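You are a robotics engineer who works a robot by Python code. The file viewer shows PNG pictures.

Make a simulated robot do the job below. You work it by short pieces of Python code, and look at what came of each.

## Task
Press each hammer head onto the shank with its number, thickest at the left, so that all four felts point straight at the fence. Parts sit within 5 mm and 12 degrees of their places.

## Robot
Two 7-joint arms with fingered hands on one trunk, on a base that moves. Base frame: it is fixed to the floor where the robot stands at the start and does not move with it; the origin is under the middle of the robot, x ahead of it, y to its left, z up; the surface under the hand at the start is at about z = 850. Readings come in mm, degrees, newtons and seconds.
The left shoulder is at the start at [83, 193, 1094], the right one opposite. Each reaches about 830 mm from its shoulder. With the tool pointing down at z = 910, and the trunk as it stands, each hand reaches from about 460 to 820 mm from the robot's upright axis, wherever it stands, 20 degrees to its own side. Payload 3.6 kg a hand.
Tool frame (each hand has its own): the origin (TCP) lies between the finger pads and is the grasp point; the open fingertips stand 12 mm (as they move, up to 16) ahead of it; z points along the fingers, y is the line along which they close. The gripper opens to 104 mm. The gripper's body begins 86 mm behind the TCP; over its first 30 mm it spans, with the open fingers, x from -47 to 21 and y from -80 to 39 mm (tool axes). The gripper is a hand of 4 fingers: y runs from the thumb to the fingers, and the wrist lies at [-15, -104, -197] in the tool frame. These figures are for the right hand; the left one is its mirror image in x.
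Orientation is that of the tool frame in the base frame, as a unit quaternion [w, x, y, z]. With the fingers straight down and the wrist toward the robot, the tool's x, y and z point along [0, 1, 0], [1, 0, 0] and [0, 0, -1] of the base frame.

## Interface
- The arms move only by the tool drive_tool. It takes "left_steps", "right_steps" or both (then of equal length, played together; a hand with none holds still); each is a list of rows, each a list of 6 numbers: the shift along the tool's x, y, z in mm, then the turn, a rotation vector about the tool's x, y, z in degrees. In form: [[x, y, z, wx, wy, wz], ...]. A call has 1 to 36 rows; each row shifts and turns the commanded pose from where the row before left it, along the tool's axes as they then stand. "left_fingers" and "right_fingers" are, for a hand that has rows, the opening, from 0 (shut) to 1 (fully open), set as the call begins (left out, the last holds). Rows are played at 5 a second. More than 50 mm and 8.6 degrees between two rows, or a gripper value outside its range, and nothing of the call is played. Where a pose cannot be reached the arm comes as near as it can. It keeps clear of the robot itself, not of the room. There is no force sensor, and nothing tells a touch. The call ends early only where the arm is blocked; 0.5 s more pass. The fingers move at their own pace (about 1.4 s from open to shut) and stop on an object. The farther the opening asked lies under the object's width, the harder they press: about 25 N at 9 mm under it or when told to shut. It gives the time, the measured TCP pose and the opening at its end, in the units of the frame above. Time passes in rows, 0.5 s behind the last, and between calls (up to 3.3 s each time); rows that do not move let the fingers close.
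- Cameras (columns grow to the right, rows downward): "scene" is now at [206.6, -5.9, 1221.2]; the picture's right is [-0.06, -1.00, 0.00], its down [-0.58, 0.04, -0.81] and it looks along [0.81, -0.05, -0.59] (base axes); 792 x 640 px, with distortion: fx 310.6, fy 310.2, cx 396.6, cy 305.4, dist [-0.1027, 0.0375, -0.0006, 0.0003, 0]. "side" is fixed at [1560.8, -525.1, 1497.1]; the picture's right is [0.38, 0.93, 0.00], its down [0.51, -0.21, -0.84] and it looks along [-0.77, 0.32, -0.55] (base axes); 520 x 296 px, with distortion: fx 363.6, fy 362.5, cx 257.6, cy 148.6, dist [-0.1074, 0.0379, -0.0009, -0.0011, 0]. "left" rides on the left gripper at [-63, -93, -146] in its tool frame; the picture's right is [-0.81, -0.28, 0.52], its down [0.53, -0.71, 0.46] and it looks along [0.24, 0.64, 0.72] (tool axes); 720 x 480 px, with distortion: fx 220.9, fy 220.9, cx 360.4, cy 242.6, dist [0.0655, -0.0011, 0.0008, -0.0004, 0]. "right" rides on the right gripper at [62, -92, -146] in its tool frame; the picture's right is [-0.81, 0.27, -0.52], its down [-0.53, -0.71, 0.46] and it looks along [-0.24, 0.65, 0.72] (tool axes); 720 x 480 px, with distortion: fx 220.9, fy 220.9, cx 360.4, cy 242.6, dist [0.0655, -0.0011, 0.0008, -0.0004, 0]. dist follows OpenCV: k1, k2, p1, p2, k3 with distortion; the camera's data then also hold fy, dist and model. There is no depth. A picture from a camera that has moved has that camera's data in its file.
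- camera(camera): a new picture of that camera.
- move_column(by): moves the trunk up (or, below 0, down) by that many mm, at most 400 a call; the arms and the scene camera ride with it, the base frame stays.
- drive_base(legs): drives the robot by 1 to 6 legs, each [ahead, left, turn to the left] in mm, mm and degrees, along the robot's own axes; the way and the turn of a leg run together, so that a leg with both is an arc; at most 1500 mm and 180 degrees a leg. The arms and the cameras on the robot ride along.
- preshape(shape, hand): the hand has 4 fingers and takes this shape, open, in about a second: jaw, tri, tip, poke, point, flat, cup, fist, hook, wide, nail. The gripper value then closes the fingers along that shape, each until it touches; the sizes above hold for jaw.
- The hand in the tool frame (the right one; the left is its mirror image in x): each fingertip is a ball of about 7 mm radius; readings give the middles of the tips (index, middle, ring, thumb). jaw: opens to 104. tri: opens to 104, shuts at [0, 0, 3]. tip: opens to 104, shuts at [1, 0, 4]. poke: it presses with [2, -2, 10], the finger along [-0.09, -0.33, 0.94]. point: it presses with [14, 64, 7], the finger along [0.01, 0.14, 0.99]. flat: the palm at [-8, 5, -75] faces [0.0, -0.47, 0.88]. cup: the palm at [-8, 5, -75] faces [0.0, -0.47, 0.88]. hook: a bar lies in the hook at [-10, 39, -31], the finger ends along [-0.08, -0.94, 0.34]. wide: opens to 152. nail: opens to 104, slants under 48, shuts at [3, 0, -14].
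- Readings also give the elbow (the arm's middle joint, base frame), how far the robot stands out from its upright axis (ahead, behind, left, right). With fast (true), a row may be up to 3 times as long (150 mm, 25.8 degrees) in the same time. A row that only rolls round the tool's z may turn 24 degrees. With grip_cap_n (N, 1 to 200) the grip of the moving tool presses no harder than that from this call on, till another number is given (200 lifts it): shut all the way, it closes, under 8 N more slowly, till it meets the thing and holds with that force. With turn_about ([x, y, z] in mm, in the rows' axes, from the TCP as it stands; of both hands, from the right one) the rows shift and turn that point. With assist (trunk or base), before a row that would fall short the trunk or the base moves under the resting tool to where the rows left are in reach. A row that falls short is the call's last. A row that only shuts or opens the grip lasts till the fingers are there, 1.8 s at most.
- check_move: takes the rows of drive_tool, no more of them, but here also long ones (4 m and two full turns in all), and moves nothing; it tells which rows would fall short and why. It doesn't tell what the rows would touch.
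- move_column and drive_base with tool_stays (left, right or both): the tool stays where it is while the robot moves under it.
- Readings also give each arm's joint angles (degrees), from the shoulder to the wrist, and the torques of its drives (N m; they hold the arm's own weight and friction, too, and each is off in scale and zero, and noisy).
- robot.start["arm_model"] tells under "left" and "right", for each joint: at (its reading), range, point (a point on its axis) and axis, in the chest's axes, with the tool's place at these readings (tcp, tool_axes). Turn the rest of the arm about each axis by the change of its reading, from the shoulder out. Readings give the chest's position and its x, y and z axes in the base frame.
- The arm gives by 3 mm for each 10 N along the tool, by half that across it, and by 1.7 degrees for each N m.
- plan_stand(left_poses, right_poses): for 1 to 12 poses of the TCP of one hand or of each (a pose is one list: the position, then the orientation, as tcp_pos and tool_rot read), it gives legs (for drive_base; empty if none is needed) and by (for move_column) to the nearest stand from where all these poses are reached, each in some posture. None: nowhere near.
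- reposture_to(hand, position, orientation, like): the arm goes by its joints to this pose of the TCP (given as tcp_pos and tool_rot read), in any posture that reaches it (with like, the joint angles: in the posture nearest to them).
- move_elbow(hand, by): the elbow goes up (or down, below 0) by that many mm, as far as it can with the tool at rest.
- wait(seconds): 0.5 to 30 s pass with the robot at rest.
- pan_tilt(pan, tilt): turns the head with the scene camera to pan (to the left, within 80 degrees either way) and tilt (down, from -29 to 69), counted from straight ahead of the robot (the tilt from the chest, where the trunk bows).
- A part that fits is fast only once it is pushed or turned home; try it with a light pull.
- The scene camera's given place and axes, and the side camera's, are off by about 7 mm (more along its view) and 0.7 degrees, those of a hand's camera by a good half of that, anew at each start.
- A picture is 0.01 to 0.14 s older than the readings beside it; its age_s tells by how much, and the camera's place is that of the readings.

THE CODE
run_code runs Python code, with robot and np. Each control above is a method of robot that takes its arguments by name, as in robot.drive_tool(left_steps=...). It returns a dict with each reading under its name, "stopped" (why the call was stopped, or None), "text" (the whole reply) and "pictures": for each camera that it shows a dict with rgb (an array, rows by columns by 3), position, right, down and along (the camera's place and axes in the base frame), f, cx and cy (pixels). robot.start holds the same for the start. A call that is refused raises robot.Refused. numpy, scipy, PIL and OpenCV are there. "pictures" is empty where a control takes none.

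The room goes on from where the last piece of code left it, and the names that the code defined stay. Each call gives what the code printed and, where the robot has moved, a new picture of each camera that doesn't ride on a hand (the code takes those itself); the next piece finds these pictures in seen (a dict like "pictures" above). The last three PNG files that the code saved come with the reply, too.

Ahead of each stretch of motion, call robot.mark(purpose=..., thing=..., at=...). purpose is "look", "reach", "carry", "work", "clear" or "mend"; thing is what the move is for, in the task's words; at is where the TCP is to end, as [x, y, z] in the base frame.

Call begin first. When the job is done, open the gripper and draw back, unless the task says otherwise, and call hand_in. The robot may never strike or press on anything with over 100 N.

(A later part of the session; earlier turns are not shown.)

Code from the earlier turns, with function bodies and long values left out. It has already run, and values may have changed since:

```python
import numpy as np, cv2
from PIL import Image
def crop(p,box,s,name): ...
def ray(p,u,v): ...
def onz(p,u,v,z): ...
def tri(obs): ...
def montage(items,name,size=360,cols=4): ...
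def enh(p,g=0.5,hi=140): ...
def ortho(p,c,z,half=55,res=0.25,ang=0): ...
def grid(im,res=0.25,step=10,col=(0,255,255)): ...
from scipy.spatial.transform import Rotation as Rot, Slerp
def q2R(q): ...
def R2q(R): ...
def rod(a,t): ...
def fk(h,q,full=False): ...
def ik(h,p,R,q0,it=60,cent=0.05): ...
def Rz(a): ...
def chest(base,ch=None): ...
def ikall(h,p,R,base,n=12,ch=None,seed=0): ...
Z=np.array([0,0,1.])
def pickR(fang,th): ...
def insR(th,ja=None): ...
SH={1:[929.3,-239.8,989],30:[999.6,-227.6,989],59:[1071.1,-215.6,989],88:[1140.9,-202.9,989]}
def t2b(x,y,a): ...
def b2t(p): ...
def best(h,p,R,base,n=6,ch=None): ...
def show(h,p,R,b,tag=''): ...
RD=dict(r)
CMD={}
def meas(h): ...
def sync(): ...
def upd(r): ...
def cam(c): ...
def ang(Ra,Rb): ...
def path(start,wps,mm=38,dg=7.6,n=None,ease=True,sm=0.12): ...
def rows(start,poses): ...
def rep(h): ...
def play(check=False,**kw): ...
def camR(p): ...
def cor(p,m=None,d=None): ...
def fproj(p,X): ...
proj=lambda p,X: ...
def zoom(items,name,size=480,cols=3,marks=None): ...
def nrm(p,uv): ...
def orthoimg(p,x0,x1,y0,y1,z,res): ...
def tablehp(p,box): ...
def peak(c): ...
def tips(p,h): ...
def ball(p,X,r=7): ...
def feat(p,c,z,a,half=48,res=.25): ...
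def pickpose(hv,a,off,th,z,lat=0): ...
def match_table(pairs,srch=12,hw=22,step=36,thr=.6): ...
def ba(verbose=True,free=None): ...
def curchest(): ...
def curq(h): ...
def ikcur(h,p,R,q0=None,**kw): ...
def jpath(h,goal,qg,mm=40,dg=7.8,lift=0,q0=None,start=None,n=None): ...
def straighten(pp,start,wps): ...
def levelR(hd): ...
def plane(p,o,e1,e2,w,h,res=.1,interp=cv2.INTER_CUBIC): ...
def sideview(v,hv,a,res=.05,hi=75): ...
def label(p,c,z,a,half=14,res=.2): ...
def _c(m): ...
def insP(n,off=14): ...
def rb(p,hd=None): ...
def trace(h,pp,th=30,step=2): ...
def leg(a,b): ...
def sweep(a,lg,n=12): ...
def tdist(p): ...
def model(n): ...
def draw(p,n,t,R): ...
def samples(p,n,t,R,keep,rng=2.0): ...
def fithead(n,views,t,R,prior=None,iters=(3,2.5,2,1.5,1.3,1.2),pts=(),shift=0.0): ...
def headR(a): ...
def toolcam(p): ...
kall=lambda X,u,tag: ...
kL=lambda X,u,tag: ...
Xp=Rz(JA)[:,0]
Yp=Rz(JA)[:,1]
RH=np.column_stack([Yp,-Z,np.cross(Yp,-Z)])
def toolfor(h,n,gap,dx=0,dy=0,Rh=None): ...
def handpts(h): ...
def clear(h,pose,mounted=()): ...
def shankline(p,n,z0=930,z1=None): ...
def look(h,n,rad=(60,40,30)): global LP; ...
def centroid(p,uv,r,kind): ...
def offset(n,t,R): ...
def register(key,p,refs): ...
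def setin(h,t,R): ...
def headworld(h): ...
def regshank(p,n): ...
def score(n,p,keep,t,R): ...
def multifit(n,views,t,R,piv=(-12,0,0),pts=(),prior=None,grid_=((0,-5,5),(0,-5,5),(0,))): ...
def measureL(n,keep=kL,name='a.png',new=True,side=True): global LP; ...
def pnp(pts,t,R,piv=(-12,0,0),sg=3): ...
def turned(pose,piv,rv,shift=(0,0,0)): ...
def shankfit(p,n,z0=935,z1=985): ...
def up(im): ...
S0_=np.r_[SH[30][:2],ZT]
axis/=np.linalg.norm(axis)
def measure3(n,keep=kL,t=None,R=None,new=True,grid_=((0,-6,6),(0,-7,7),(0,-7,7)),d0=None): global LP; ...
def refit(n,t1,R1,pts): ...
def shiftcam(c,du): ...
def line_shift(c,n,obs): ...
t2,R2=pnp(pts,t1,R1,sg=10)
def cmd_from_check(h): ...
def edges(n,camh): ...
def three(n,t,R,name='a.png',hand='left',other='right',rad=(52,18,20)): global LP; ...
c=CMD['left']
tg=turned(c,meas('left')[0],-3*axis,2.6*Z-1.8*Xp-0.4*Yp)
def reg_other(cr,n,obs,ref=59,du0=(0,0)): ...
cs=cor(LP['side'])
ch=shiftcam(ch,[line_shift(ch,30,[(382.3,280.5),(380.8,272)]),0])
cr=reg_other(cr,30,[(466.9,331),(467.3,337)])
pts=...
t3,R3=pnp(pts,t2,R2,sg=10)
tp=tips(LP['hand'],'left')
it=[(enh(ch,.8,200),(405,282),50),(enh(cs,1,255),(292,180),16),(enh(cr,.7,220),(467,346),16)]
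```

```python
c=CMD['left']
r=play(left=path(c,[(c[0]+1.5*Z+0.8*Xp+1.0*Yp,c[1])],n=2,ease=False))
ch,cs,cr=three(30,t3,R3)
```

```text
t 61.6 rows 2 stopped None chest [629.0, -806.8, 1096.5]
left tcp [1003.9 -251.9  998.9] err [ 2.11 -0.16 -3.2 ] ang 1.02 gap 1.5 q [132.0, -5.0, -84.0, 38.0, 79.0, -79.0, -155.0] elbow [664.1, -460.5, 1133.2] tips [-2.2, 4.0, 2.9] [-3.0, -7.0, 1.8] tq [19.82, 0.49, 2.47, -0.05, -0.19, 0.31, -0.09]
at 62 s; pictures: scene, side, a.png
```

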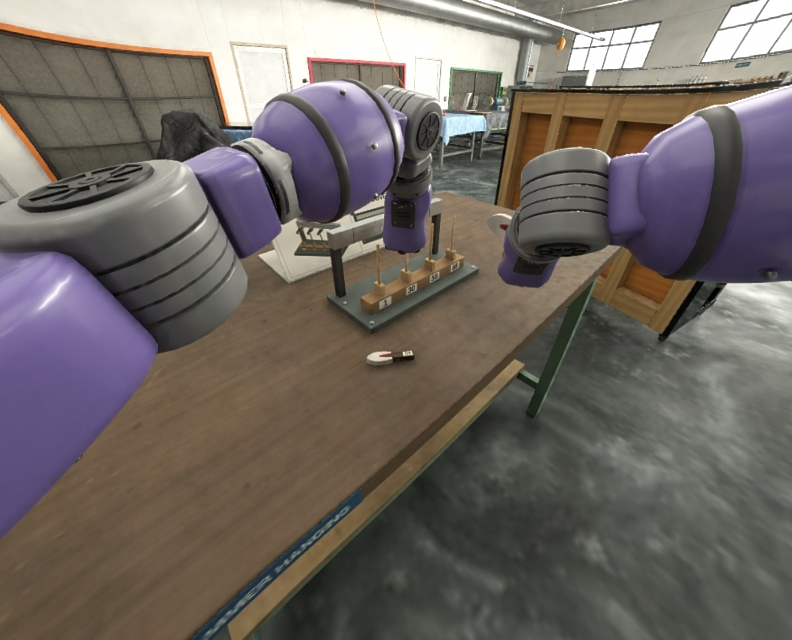

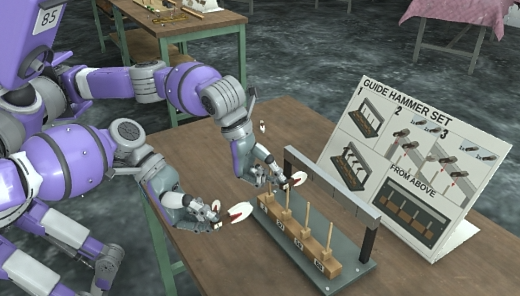

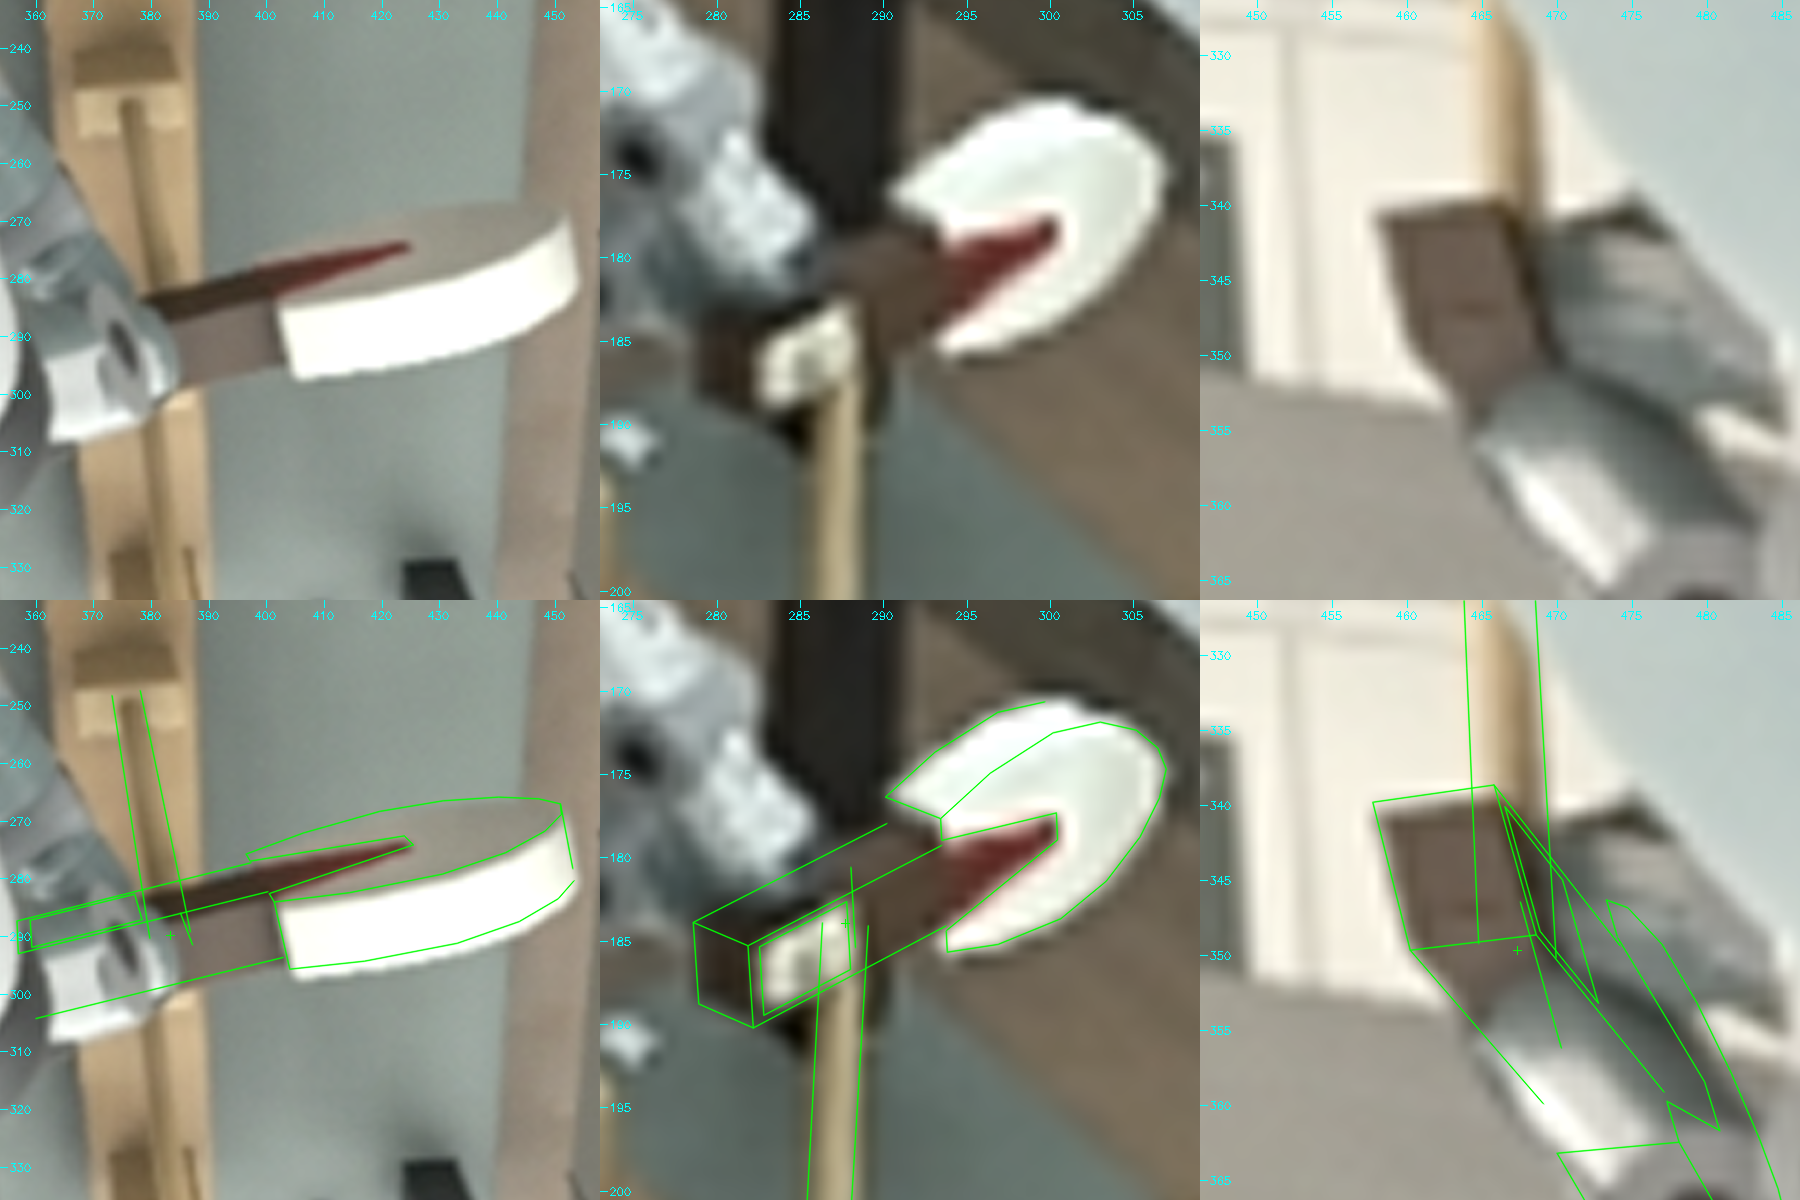

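```python
c=CMD['left']
tg=turned(c,meas('left')[0],2*axis,-5.2*Z+0.7*Xp-0.3*Yp)
r=play(left=path(c,[tg],n=3,ease=False))
ch,cs,cr=three(30,t2,R2,'b.png')
c=CMD['left'];tg=(c[0]-1.0*Z,c[1])
r=play(left=[c,tg],left_fingers=0.08)
ch,cs,cr=three(30,t2,R2)
```

```text
t 62.7 rows 3 stopped None chest [628.5, -807.3, 1096.6]
left tcp [1004.1 -252.1  998.2] err [ 1.47 -0.25  1.24] ang 0.39 gap 1.3 q [132.0, -8.0, -83.0, 33.0, 80.0, -80.0, -158.0] elbow [675.1, -469.1, 1133.0] tips [-2.0, 3.2, 3.3] [-4.3, -8.8, 2.1] tq [13.87, -1.25, 1.16, -0.27, 0.66, -1.11, -0.11]
t 63.8 rows 2 stopped None chest [627.1, -806.0, 1098.0]
left tcp [1003.5 -253.6  994.6] err [ 0.87 -1.75 -1.36] ang 0.50 gap 12.3 q [132.0, -8.0, -83.0, 34.0, 80.0, -80.0, -158.0] elbow [673.7, -467.3, 1135.8] tips [-0.6, 7.2, 2.9] [-3.8, -11.8, 1.5] tq [15.85, 0.33, 1.13, -0.24, 0.01, 0.42, -0.14]
at 64 s; pictures: scene, side, b.png, a.png
```

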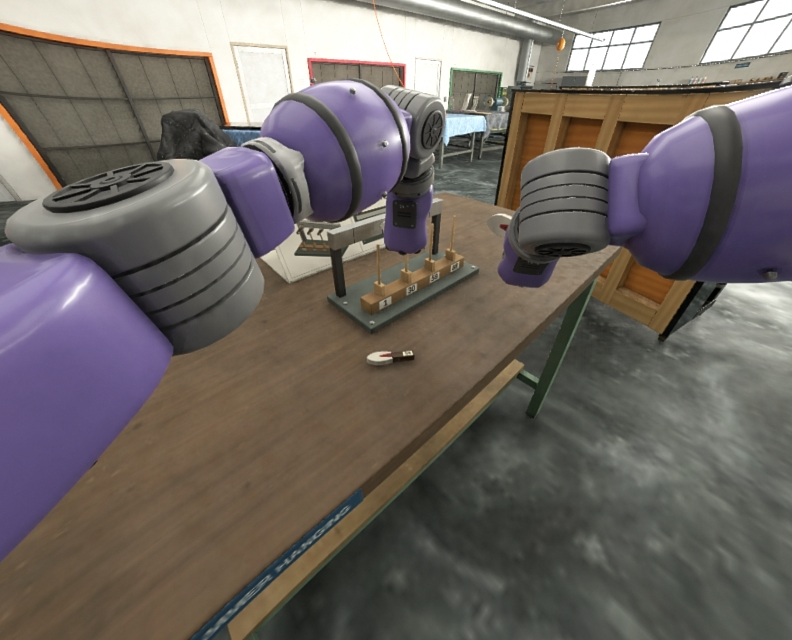

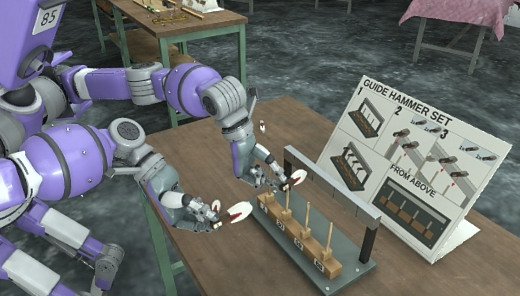

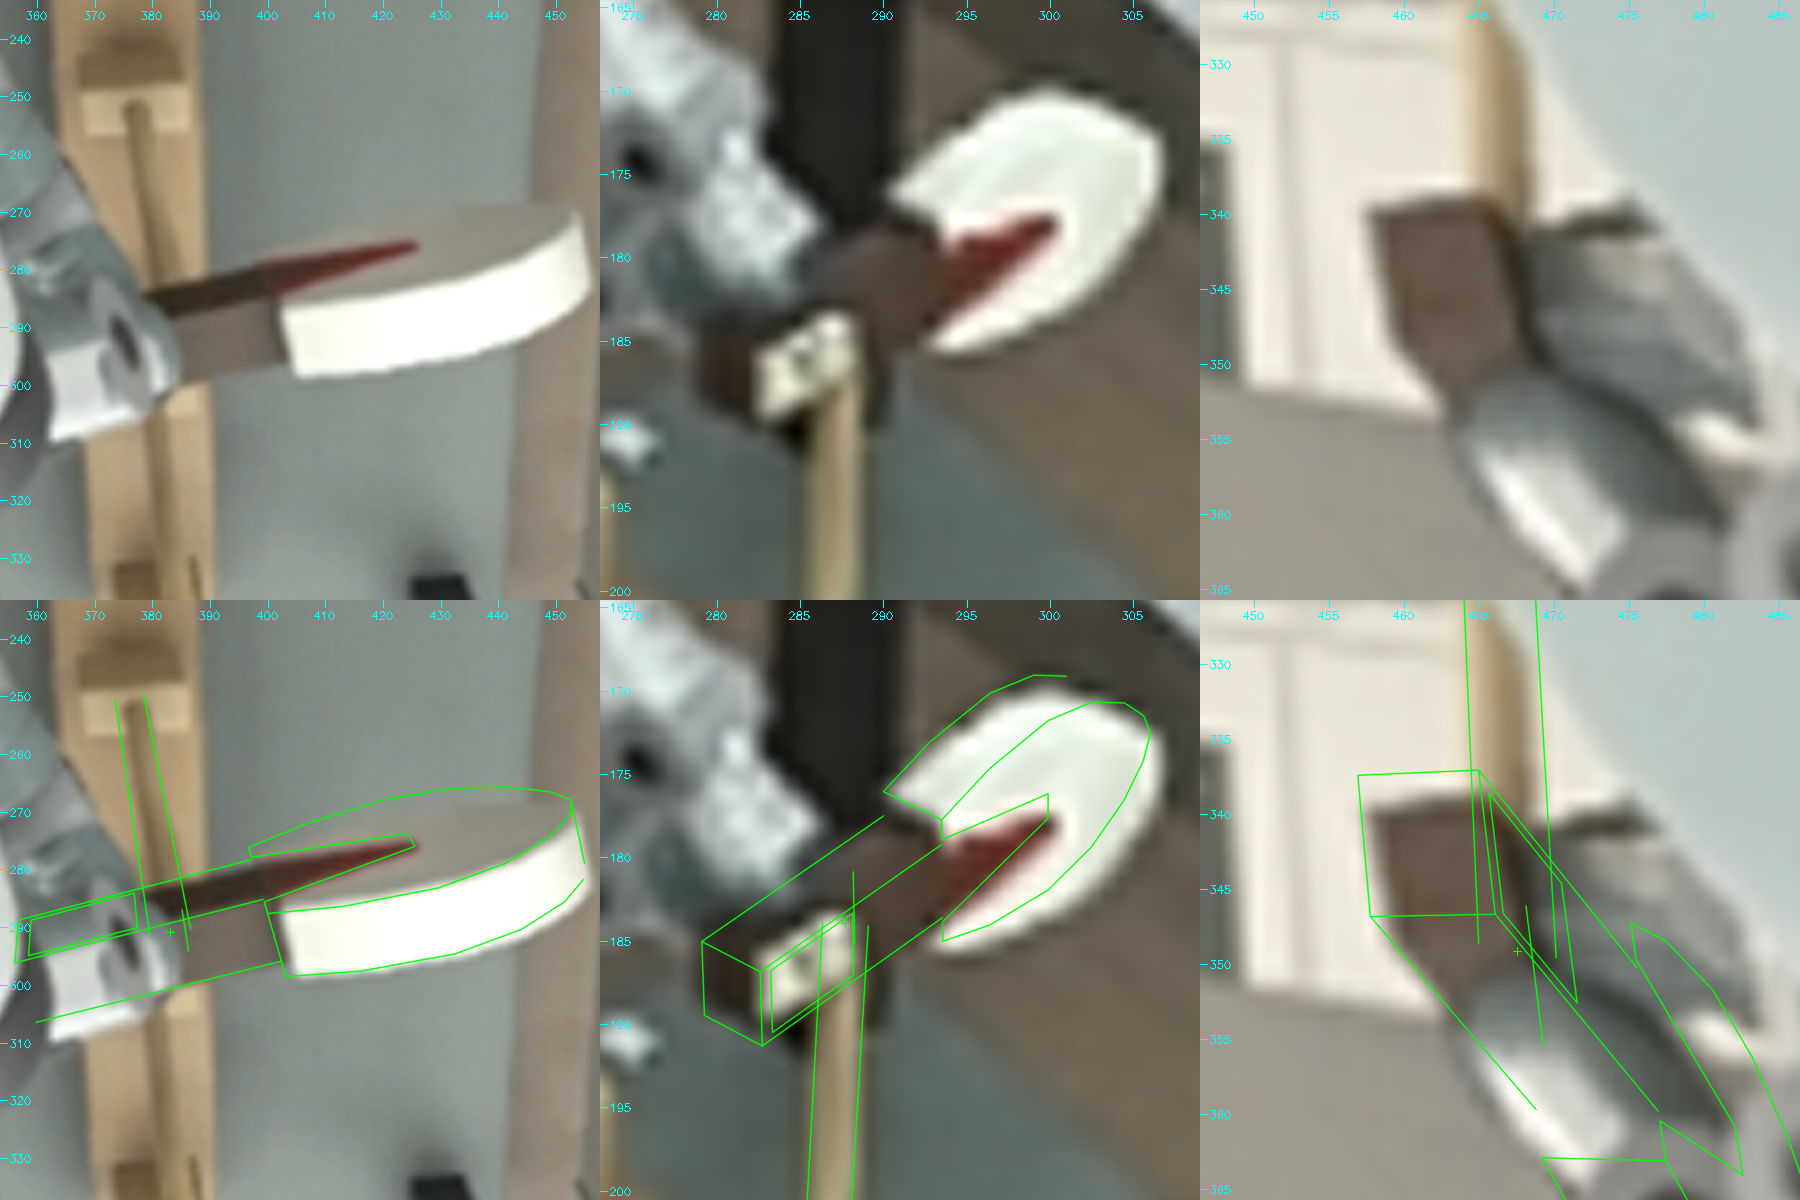

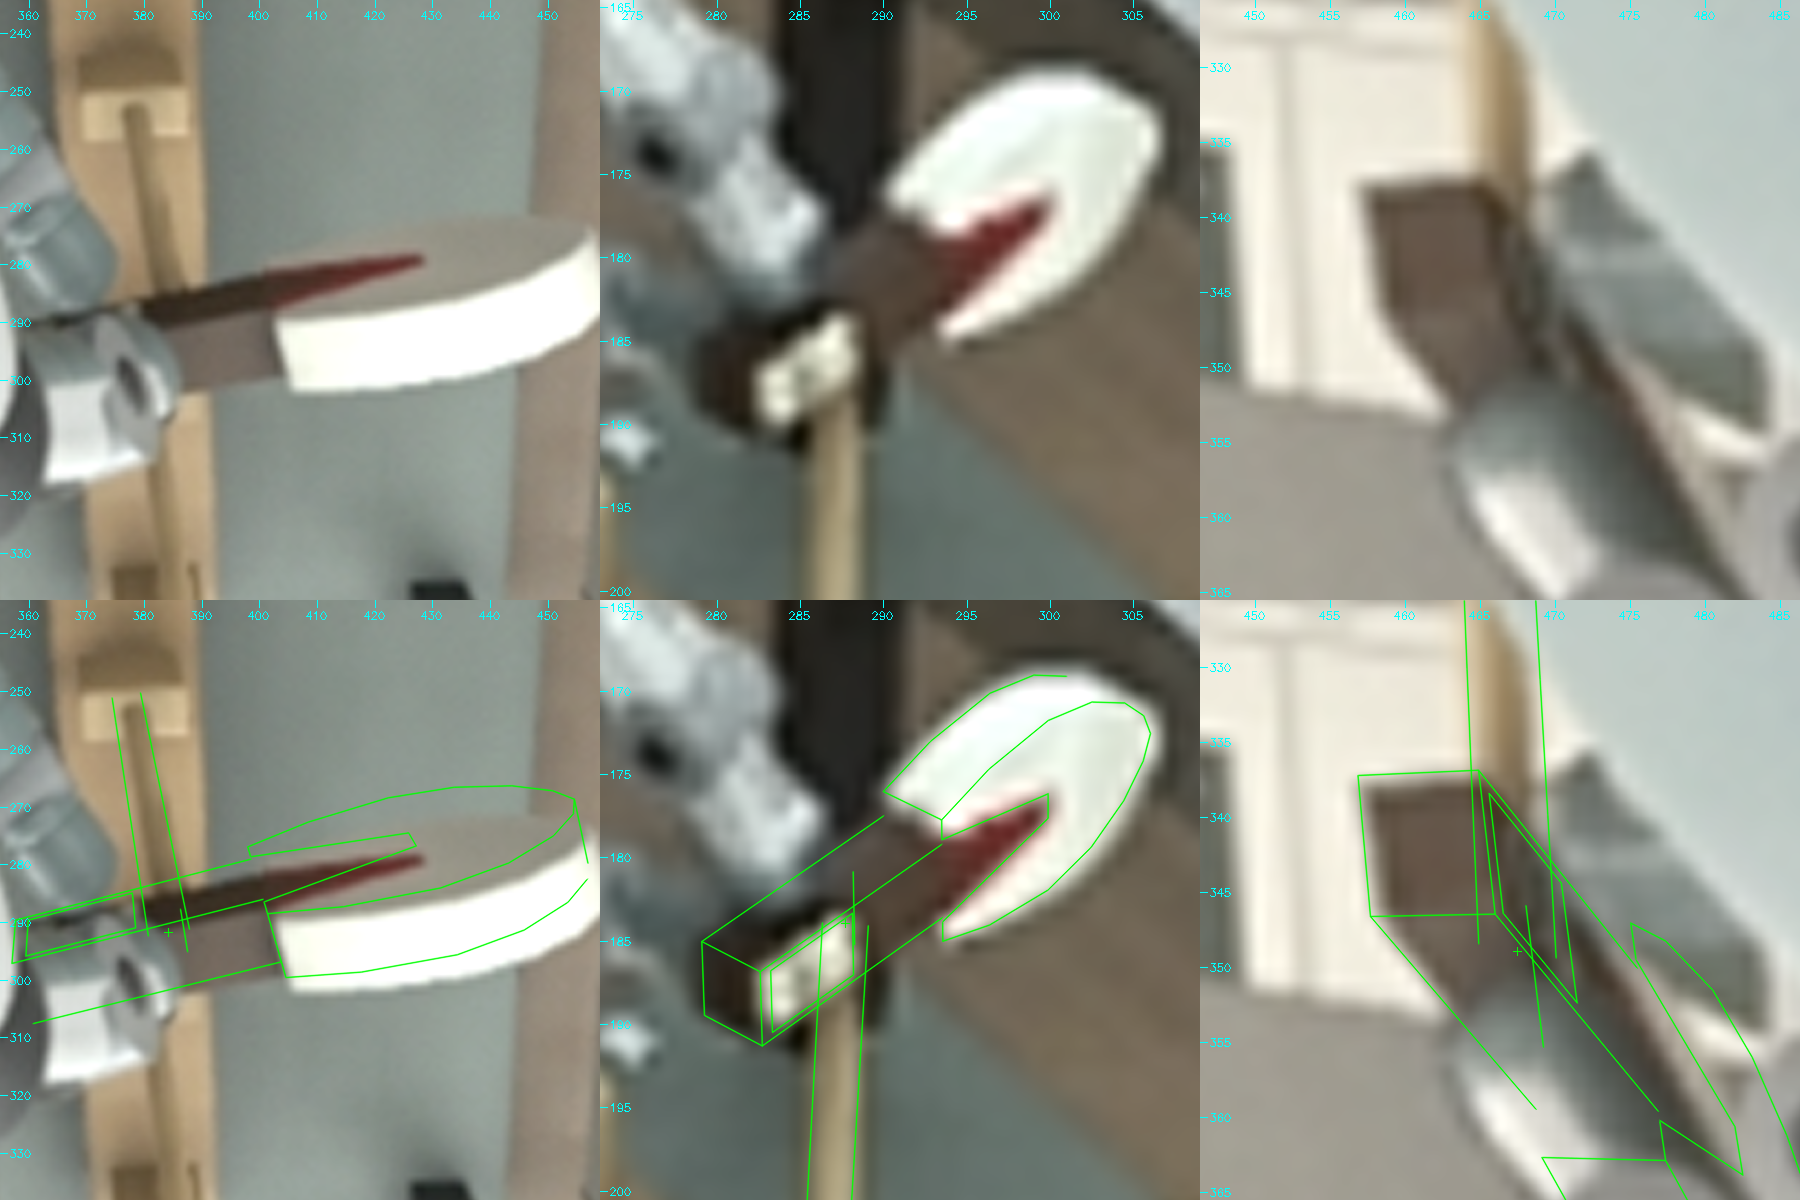

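```python
c=CMD['left']
r=play(left=path(c,[(c[0]+3.5*Z+0.5*Yp,c[1])],n=3,ease=False))
ch,cs,cr=three(30,t2,R2)
```

```text
t 64.9 rows 3 stopped None chest [627.1, -806.0, 1098.0]
left tcp [1003.3 -251.7  998.5] err [ 0.76 -0.34 -0.96] ang 0.50 gap 8.3 q [132.0, -8.0, -83.0, 33.0, 80.0, -80.0, -158.0] elbow [675.7, -468.4, 1134.7] tips [-1.1, 9.0, 3.0] [-1.9, -11.6, 2.4] tq [16.69, -0.55, 1.66, -0.47, -0.03, 0.39, -0.2]
at 65 s; pictures: scene, side, a.png
```

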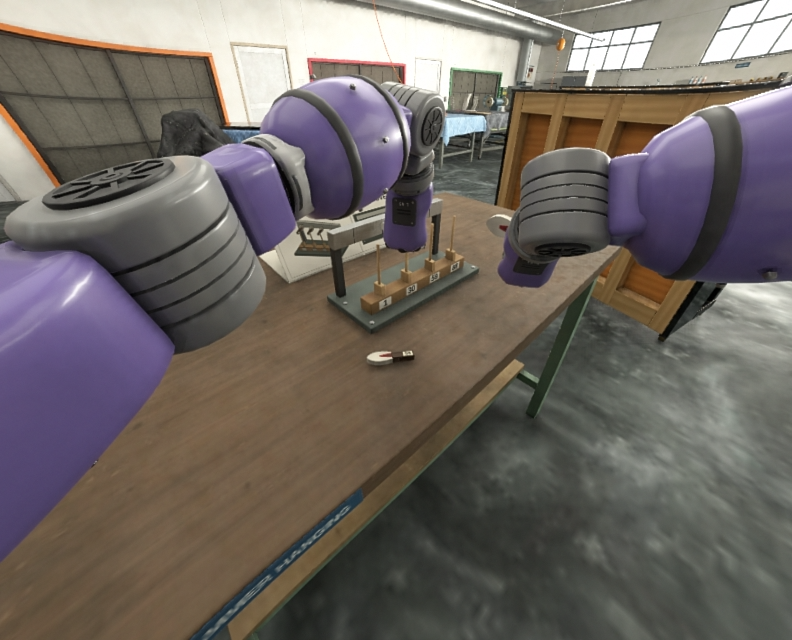

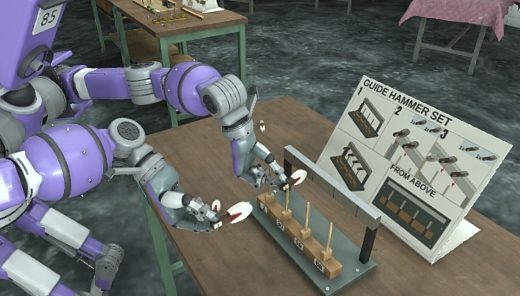

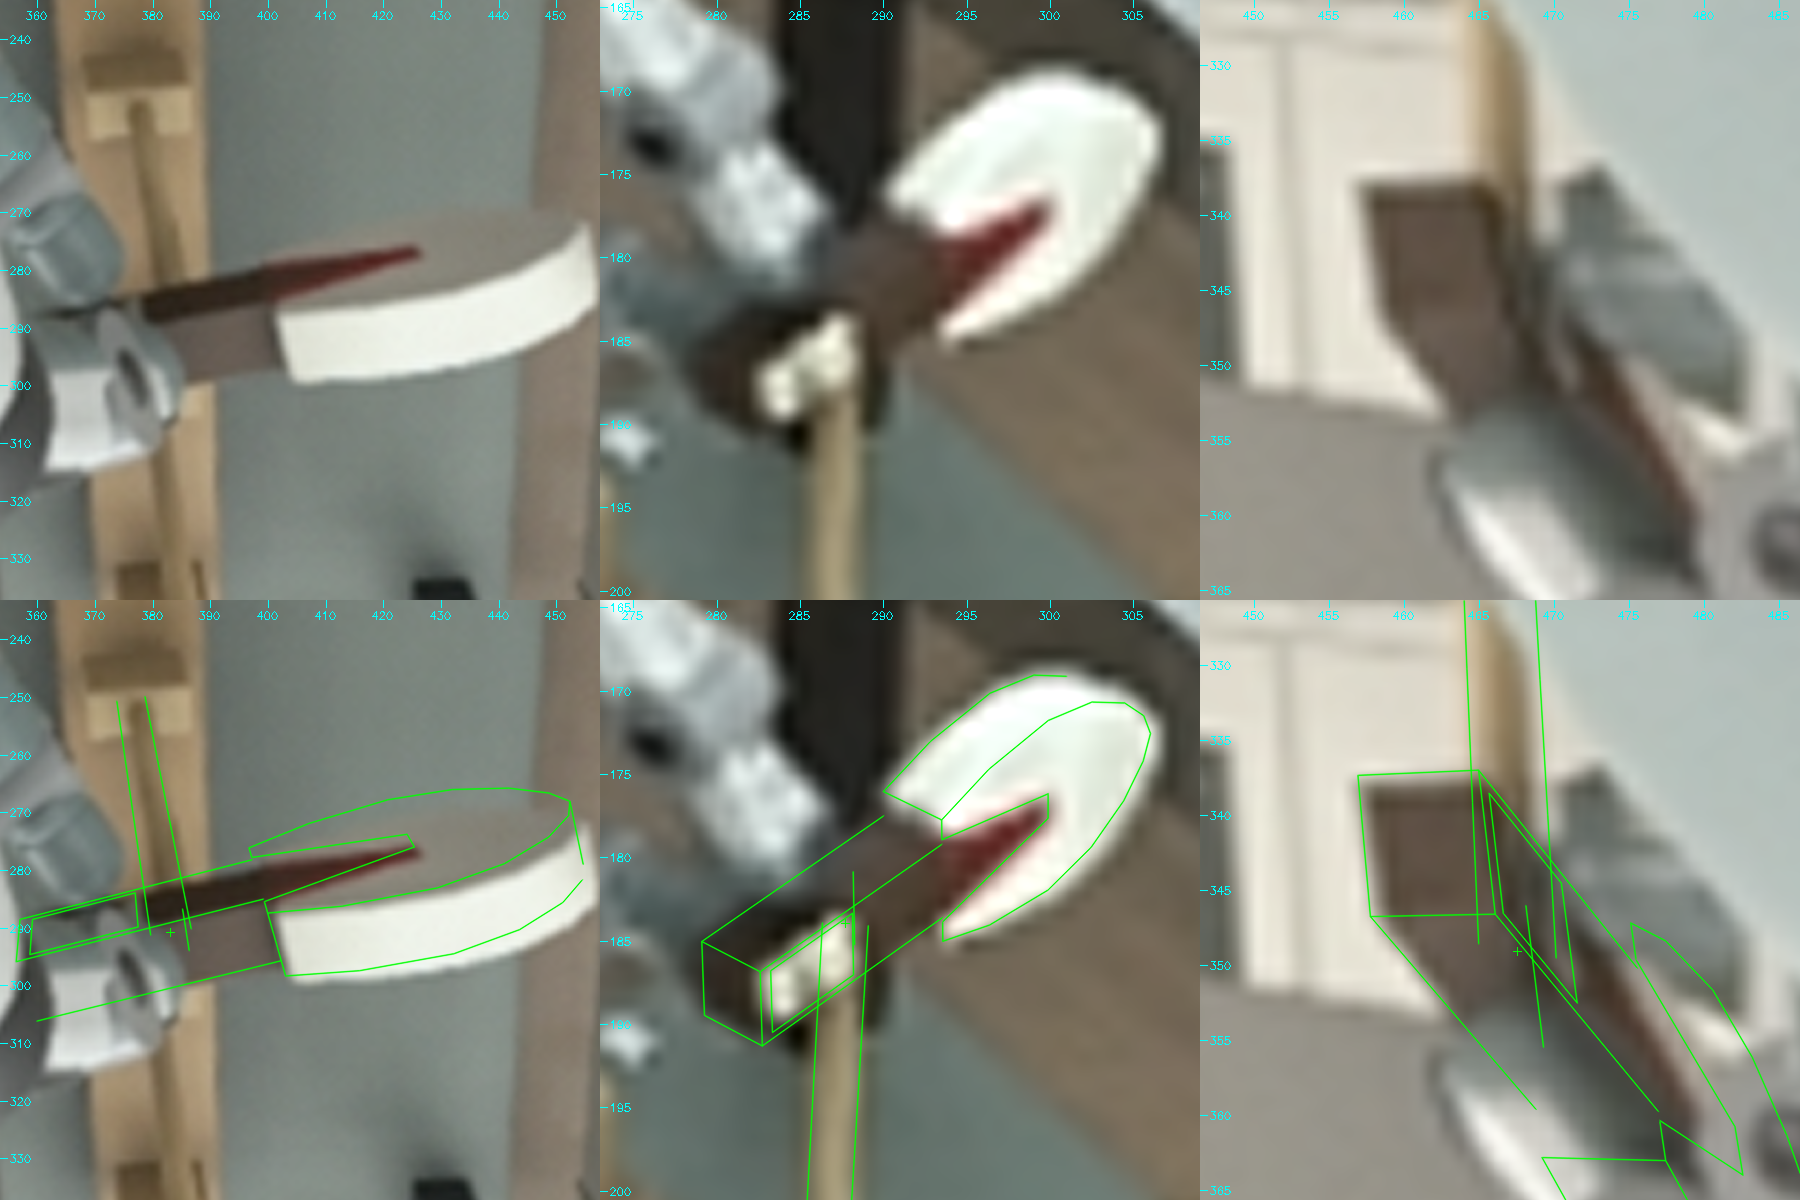

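```python
BF=-2.3
def gripR(Rh,lam,side=-1):
    f,b,n=Rh.T;l=np.radians(lam);z=b*np.cos(l)+f*np.sin(l);y=side*n;return np.column_stack([np.cross(y,z),y,z])
R30=Rz(10)@Rot.from_rotvec(np.radians(2*Xp-4*Yp)).as_matrix()@RH
t30=S0_-R30@[BF,1.0,0]
for lam in(15,22,28,34):
    Rg=gripR(R30,lam);pg=t30+R30@[1,-1,0]-3*Rg[:,2]
    for up_ in(0,40):
        q,e,mg,el=ikcur('left',pg-up_*Rg[:,2],Rg,np.array([120,5,-80,50,70,-80,10.]));print(lam,up_,q.round(0),round(e,1),round(mg),el.round(0))
Rg=gripR(R30,26);pg=t30+R30@[1,-1,0]-3*Rg[:,2];hov=(pg-48*Rg[:,2],Rg)
q,e,mg,el=ikcur('left',*hov,np.array([120,5,-80,50,70,-80,10.]))
c=CMD['left'];lift=(c[0]-22*c[1][:,2]+12*Z-6*Yp,c[1])
q1=ikcur('left',*lift,cent=0)[0]
pp=path(c,[lift],n=3)+jpath('left',hov,q,q0=q1,start=lift)
pp=pp[:3]+straighten(pp[3:],lift[0],[(lift[0]+hov[0])/2+[-8,-8,10],hov[0]])
trace('left',pp,step=3);print(len(pp),[clear('left',p,(30,))[:2] for p in pp]);play(check=True,left=pp)
```

```text
15 0 [128.  -8. -67.  27.  61. -61. -10.] 0.0 15 [ 675. -468. 1122.]
15 40 [132. -10. -66.  26.  63. -64. -10.] 0.0 13 [ 679. -476. 1144.]
22 0 [126.  -6. -69.  36.  53. -62.  -4.] 0.0 17 [ 668. -460. 1113.]
22 40 [130.  -7. -69.  36.  55. -66.  -3.] 0.0 16 [ 671. -466. 1133.]
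28 0 [125.  -6. -71.  41.  46. -64.  -1.] 0.0 17 [ 666. -458. 1106.]
28 40 [129.  -7. -71.  42.  48. -68.   0.] 0.0 16 [ 670. -463. 1126.]
34 0 [124.  -6. -72.  45.  40. -65.   2.] 0.0 17 [ 666. -458. 1100.]
34 40 [128.  -7. -73.  46.  42. -69.   3.] 0.0 16 [ 671. -463. 1119.]
[ 999. -257. 1006.] tip [ 979. -186.  989.] cam [ 902. -269. 1161.] wr [ 927. -352. 1194.] [ 132.   -6.  -82.   38.   78.  -81. -155.] 0.0 [ 664. -461. 1138.]
[ 990. -270. 1024.] tip [ 966. -202. 1006.] cam [ 889. -288. 1176.] wr [ 919. -369. 1211.] [ 134.   -2.  -82.   47.   78.  -83. -145.] 0.0 [ 648. -451. 1147.]
[ 991. -271. 1029.] tip [ 948. -215. 1001.] cam [ 877. -318. 1164.] wr [ 926. -383. 1210.] [ 133.   -3.  -80.   48.   74.  -82. -121.] 0.0 [ 653. -454. 1144.]
[ 993. -271. 1035.] tip [ 941. -235.  995.] cam [ 876. -348. 1154.] wr [ 933. -391. 1214.] [133.  -5. -78.  47.  69. -80. -98.] 0.0 [ 661. -460. 1142.]
[ 996. -269. 1040.] tip [ 945. -254.  987.] cam [ 887. -374. 1143.] wr [ 940. -392. 1217.] [132.  -7. -75.  43.  64. -78. -77.] 0.0 [ 671. -468. 1142.]
[1002. -265. 1040.] tip [ 962. -271.  977.] cam [ 907. -392. 1133.] wr [ 945. -387. 1218.] [132. -10. -73.  39.  60. -74. -57.] 0.0 [ 680. -476. 1141.]
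[1007. -261. 1040.] tip [ 988. -283.  971.] cam [ 932. -402. 1128.] wr [ 944. -380. 1217.] [132. -11. -71.  36.  56. -71. -36.] 0.0 [ 683. -479. 1140.]
[1012. -257. 1039.] tip [1017. -290.  972.] cam [ 955. -406. 1129.] wr [ 938. -373. 1215.] [131.  -9. -70.  38.  52. -69. -13.] 0.0 [ 677. -471. 1135.]
[1014. -255. 1039.] tip [1032. -291.  976.] cam [ 965. -406. 1132.] wr [ 933. -371. 1212.] [130.  -7. -69.  40.  50. -68.  -1.] 0.0 [ 671. -466. 1131.]
24 [[27, 3], [32, 15], [36, 22], [38, 22], [42, 23], [46, 23], [50, 24], [53, 25], [55, 27], [57, 28], [59, 30], [61, 30], [61, 31], [61, 31], [61, 31], [60, 30], [60, 31], [60, 31], [60, 31], [61, 31], [61, 32], [62, 32], [63, 32], [63, 32]]
every row is in reach
left fingertips at the last pose, as now bent (base frame): [[1023.0, -251.0, 1035.0], [1015.0, -274.0, 1091.0], [1009.0, -265.0, 1104.0], [1005.0, -259.0, 1034.0]]
at 65 s; pictures: scene, side
```

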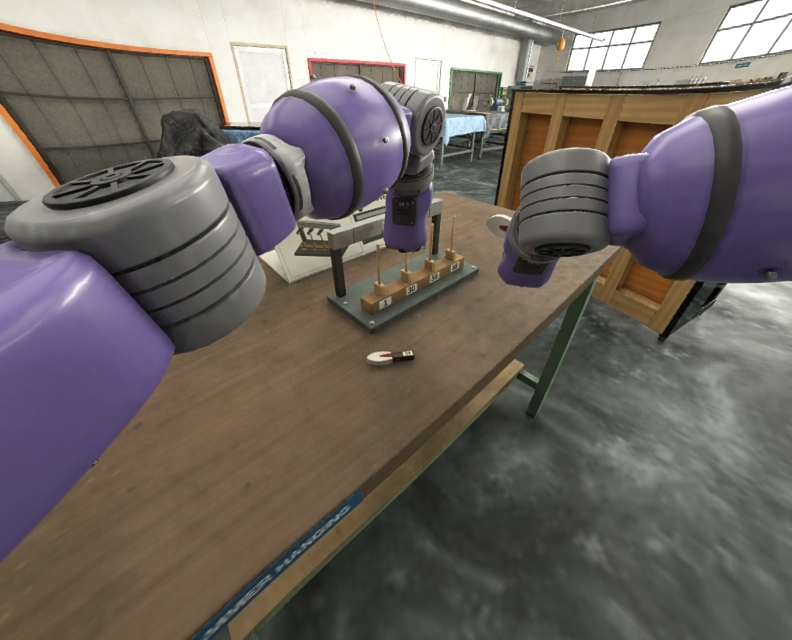

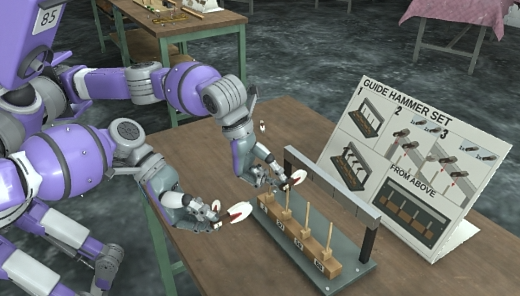

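```python
import inspect
print(RD['text'])
sc=cam('scene');sd=cam('side');lc=cam('left');rc=cam('right')
Image.fromarray(sc['rgb']).save('a.png')
Image.fromarray(np.vstack([lc['rgb'],rc['rgb']])).save('b.png')
Image.fromarray(sd['rgb']).resize((1560,888),Image.LANCZOS).save('c.png')
trace('left',pp,step=3)
print(hov[0],pg,t30,R30)
```

```text
time: 64.9
left_tcp_pos: [1003.3, -251.7, 998.5]
left_tool_rot: [-0.459, 0.791, -0.358, 0.186]
left_finger_gap: 8.3
left_shape: tip
left_fingertips: [[-1.1, 9.0, 3.0], [9.2, -3.4, -55.1], [24.7, -5.3, -62.5], [-1.9, -11.6, 2.4]]
left_joint angles: [132.2, -8.0, -83.2, 32.6, 79.9, -80.3, -158.2]
left_joint torques: [16.69, -0.55, 1.66, -0.47, -0.03, 0.39, -0.2]
left_elbow: [675.7, -468.4, 1134.7]
right_tcp_pos: [1101.4, -427.2, 1034.8]
right_tool_rot: [-0.648, 0.649, -0.281, 0.283]
right_finger_gap: 8.1
right_shape: tip
right_fingertips: [[0.9, 11.7, 4.3], [-9.9, -2.1, -58.7], [-25.4, -4.1, -66.3], [0.1, -11.0, 2.5]]
right_joint angles: [151.9, 46.1, -114.8, 116.2, 51.8, -77.3, -85.5]
right_joint torques: [12.26, -2.09, 6.72, -0.9, -0.91, -0.19, 0.07]
right_elbow: [1088.8, -797.0, 1184.5]
left joints allow a turn about the tool's z of: [40.0, -190.0]
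trunk travel left (down, up): [-317.0, 219.0]
robot x, y, heading: [596.4, -865.7, 61.3]
stands out: [756.0, 281.0, 260.0, 471.0]
chest position: [627.1, -806.0, 1098.0]
chest axes: [[0.4021, 0.7318, -0.5503], [-0.8764, 0.4816, 0.0], [0.265, 0.4823, 0.835]]
head pan, tilt: [-3.6, 35.9]
[ 999. -257. 1006.] tip [ 979. -186.  989.] cam [ 902. -269. 1161.] wr [ 927. -352. 1194.] [ 132.   -6.  -82.   38.   78.  -81. -155.] 0.0 [ 664. -461. 1138.]
[ 990. -270. 1024.] tip [ 966. -202. 1006.] cam [ 889. -288. 1176.] wr [ 919. -369. 1211.] [ 134.   -2.  -82.   47.   78.  -83. -145.] 0.0 [ 648. -451. 1147.]
[ 991. -271. 1029.] tip [ 948. -215. 1001.] cam [ 877. -318. 1164.] wr [ 926. -383. 1210.] [ 133.   -3.  -80.   48.   74.  -82. -121.] 0.0 [ 653. -454. 1144.]
[ 993. -271. 1035.] tip [ 941. -235.  995.] cam [ 876. -348. 1154.] wr [ 933. -391. 1214.] [133.  -5. -78.  47.  69. -80. -98.] 0.0 [ 661. -460. 1142.]
[ 996. -269. 1040.] tip [ 945. -254.  987.] cam [ 887. -374. 1143.] wr [ 940. -392. 1217.] [132.  -7. -75.  43.  64. -78. -77.] 0.0 [ 671. -468. 1142.]
[1002. -265. 1040.] tip [ 962. -271.  977.] cam [ 907. -392. 1133.] wr [ 945. -387. 1218.] [132. -10. -73.  39.  60. -74. -57.] 0.0 [ 680. -476. 1141.]
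[1007. -261. 1040.] tip [ 988. -283.  971.] cam [ 932. -402. 1128.] wr [ 944. -380. 1217.] [132. -11. -71.  36.  56. -71. -36.] 0.0 [ 683. -479. 1140.]
[1012. -257. 1039.] tip [1017. -290.  972.] cam [ 955. -406. 1129.] wr [ 938. -373. 1215.] [131.  -9. -70.  38.  52. -69. -13.] 0.0 [ 677. -471. 1135.]
[1014. -255. 1039.] tip [1032. -291.  976.] cam [ 965. -406. 1132.] wr [ 933. -371. 1212.] [130.  -7. -69.  40.  50. -68.  -1.] 0.0 [ 671. -466. 1131.]
[1013.82 -255.43 1039.03] [1008.67 -233.29  996.75] [1008.75 -232.78  993.08] [[-0.35  0.05 -0.93]
 [ 0.93  0.06 -0.35]
 [ 0.03 -1.   -0.07]]
at 65 s; pictures: a.png, b.png, c.png
```

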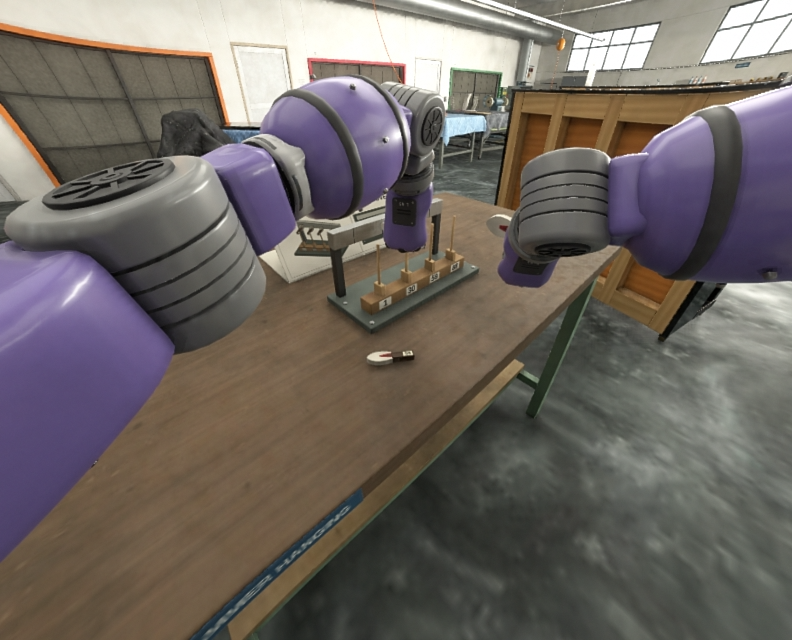

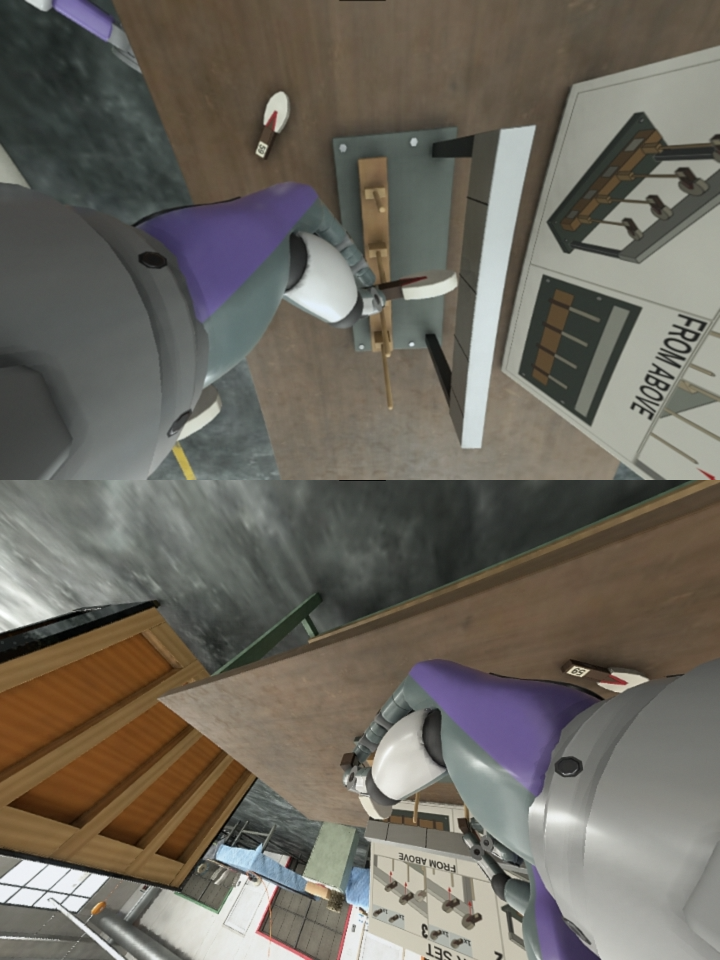

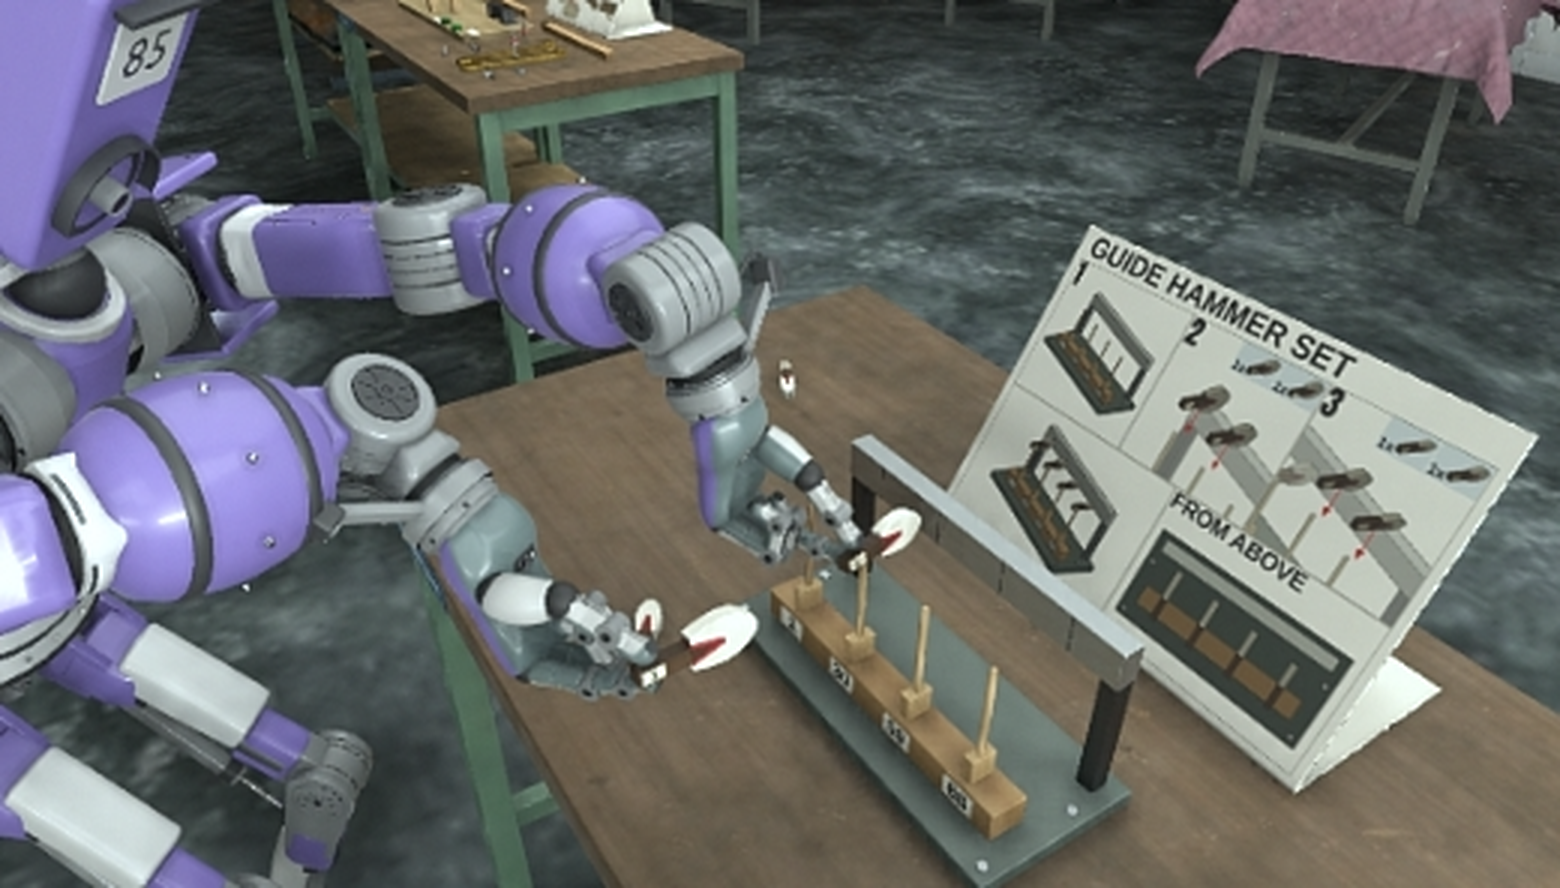

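```python
robot.mark(purpose='mend',thing='hammer head 30',at=[float(x) for x in hov[0]])
r=play(left=pp)
r=upd(robot.preshape(shape='tri',hand='left'))
print(r['text'])
rep('left')
lc=cam('left');Image.fromarray(lc['rgb']).resize((1440,960),Image.LANCZOS).save('a.png')
```

```text
t 70.2 rows 24 stopped None chest [628.5, -806.8, 1094.8]
left tcp [1013.9 -255.5 1038.5] err [ 0.08 -0.07 -0.53] ang 0.72 gap 9.0 q [136.0, -7.0, -84.0, 38.0, 65.0, -63.0, 1.0] elbow [670.4, -468.1, 1148.2] tips [-0.7, 11.1, 4.1] [-0.1, -12.4, 2.8] tq [16.67, -0.13, 1.92, -0.76, -0.13, 0.82, -0.1]
time: 71.1
left_tcp_pos: [1014.1, -255.8, 1038.2]
left_tool_rot: [-0.18, 0.549, 0.8, 0.161]
left_finger_gap: 102.4
left_shape: tri
left_fingertips: [[-9.5, 57.8, 3.6], [10.3, 55.3, 4.1], [25.2, -7.0, -55.4], [0.0, -57.9, 2.5]]
left_joint angles: [135.4, -7.1, -83.7, 38.0, 65.0, -63.2, 0.4]
left_joint torques: [16.31, 0.25, 2.15, -0.51, -0.24, 0.99, -0.07]
left_elbow: [668.8, -470.9, 1152.0]
right_tcp_pos: [1101.4, -427.2, 1034.8]
right_tool_rot: [-0.648, 0.649, -0.281, 0.282]
right_finger_gap: 7.6
right_shape: tip
right_fingertips: [[0.9, 11.7, 4.3], [-9.9, -2.1, -58.7], [-25.4, -4.1, -66.3], [1.1, -11.0, 2.1]]
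right_joint angles: [152.3, 46.1, -114.7, 116.2, 52.1, -77.4, -85.7]
right_joint torques: [12.33, -2.32, 6.67, -0.96, -0.9, -0.17, 0.06]
right_elbow: [1086.5, -798.7, 1188.8]
trunk travel left (down, up): [-317.0, 219.0]
robot x, y, heading: [596.4, -865.7, 61.3]
stands out: [799.0, 281.0, 260.0, 471.0]
chest position: [628.5, -806.8, 1094.9]
chest axes: [[0.4015, 0.7307, -0.5521], [-0.8764, 0.4816, 0.0], [0.2659, 0.4839, 0.8338]]
head pan, tilt: [-3.6, 35.9]
left tcp [1014.1 -255.8 1038.2] err [ 0.28 -0.37 -0.83] ang 0.71 gap 102.4 q [135.0, -7.0, -84.0, 38.0, 65.0, -63.0, 0.0] elbow [668.8, -470.9, 1152.0] tips [-9.5, 57.8, 3.6] [0.0, -57.9, 2.5] tq [16.31, 0.25, 2.15, -0.51, -0.24, 0.99, -0.07]
at 71 s; pictures: scene, side, a.png
```

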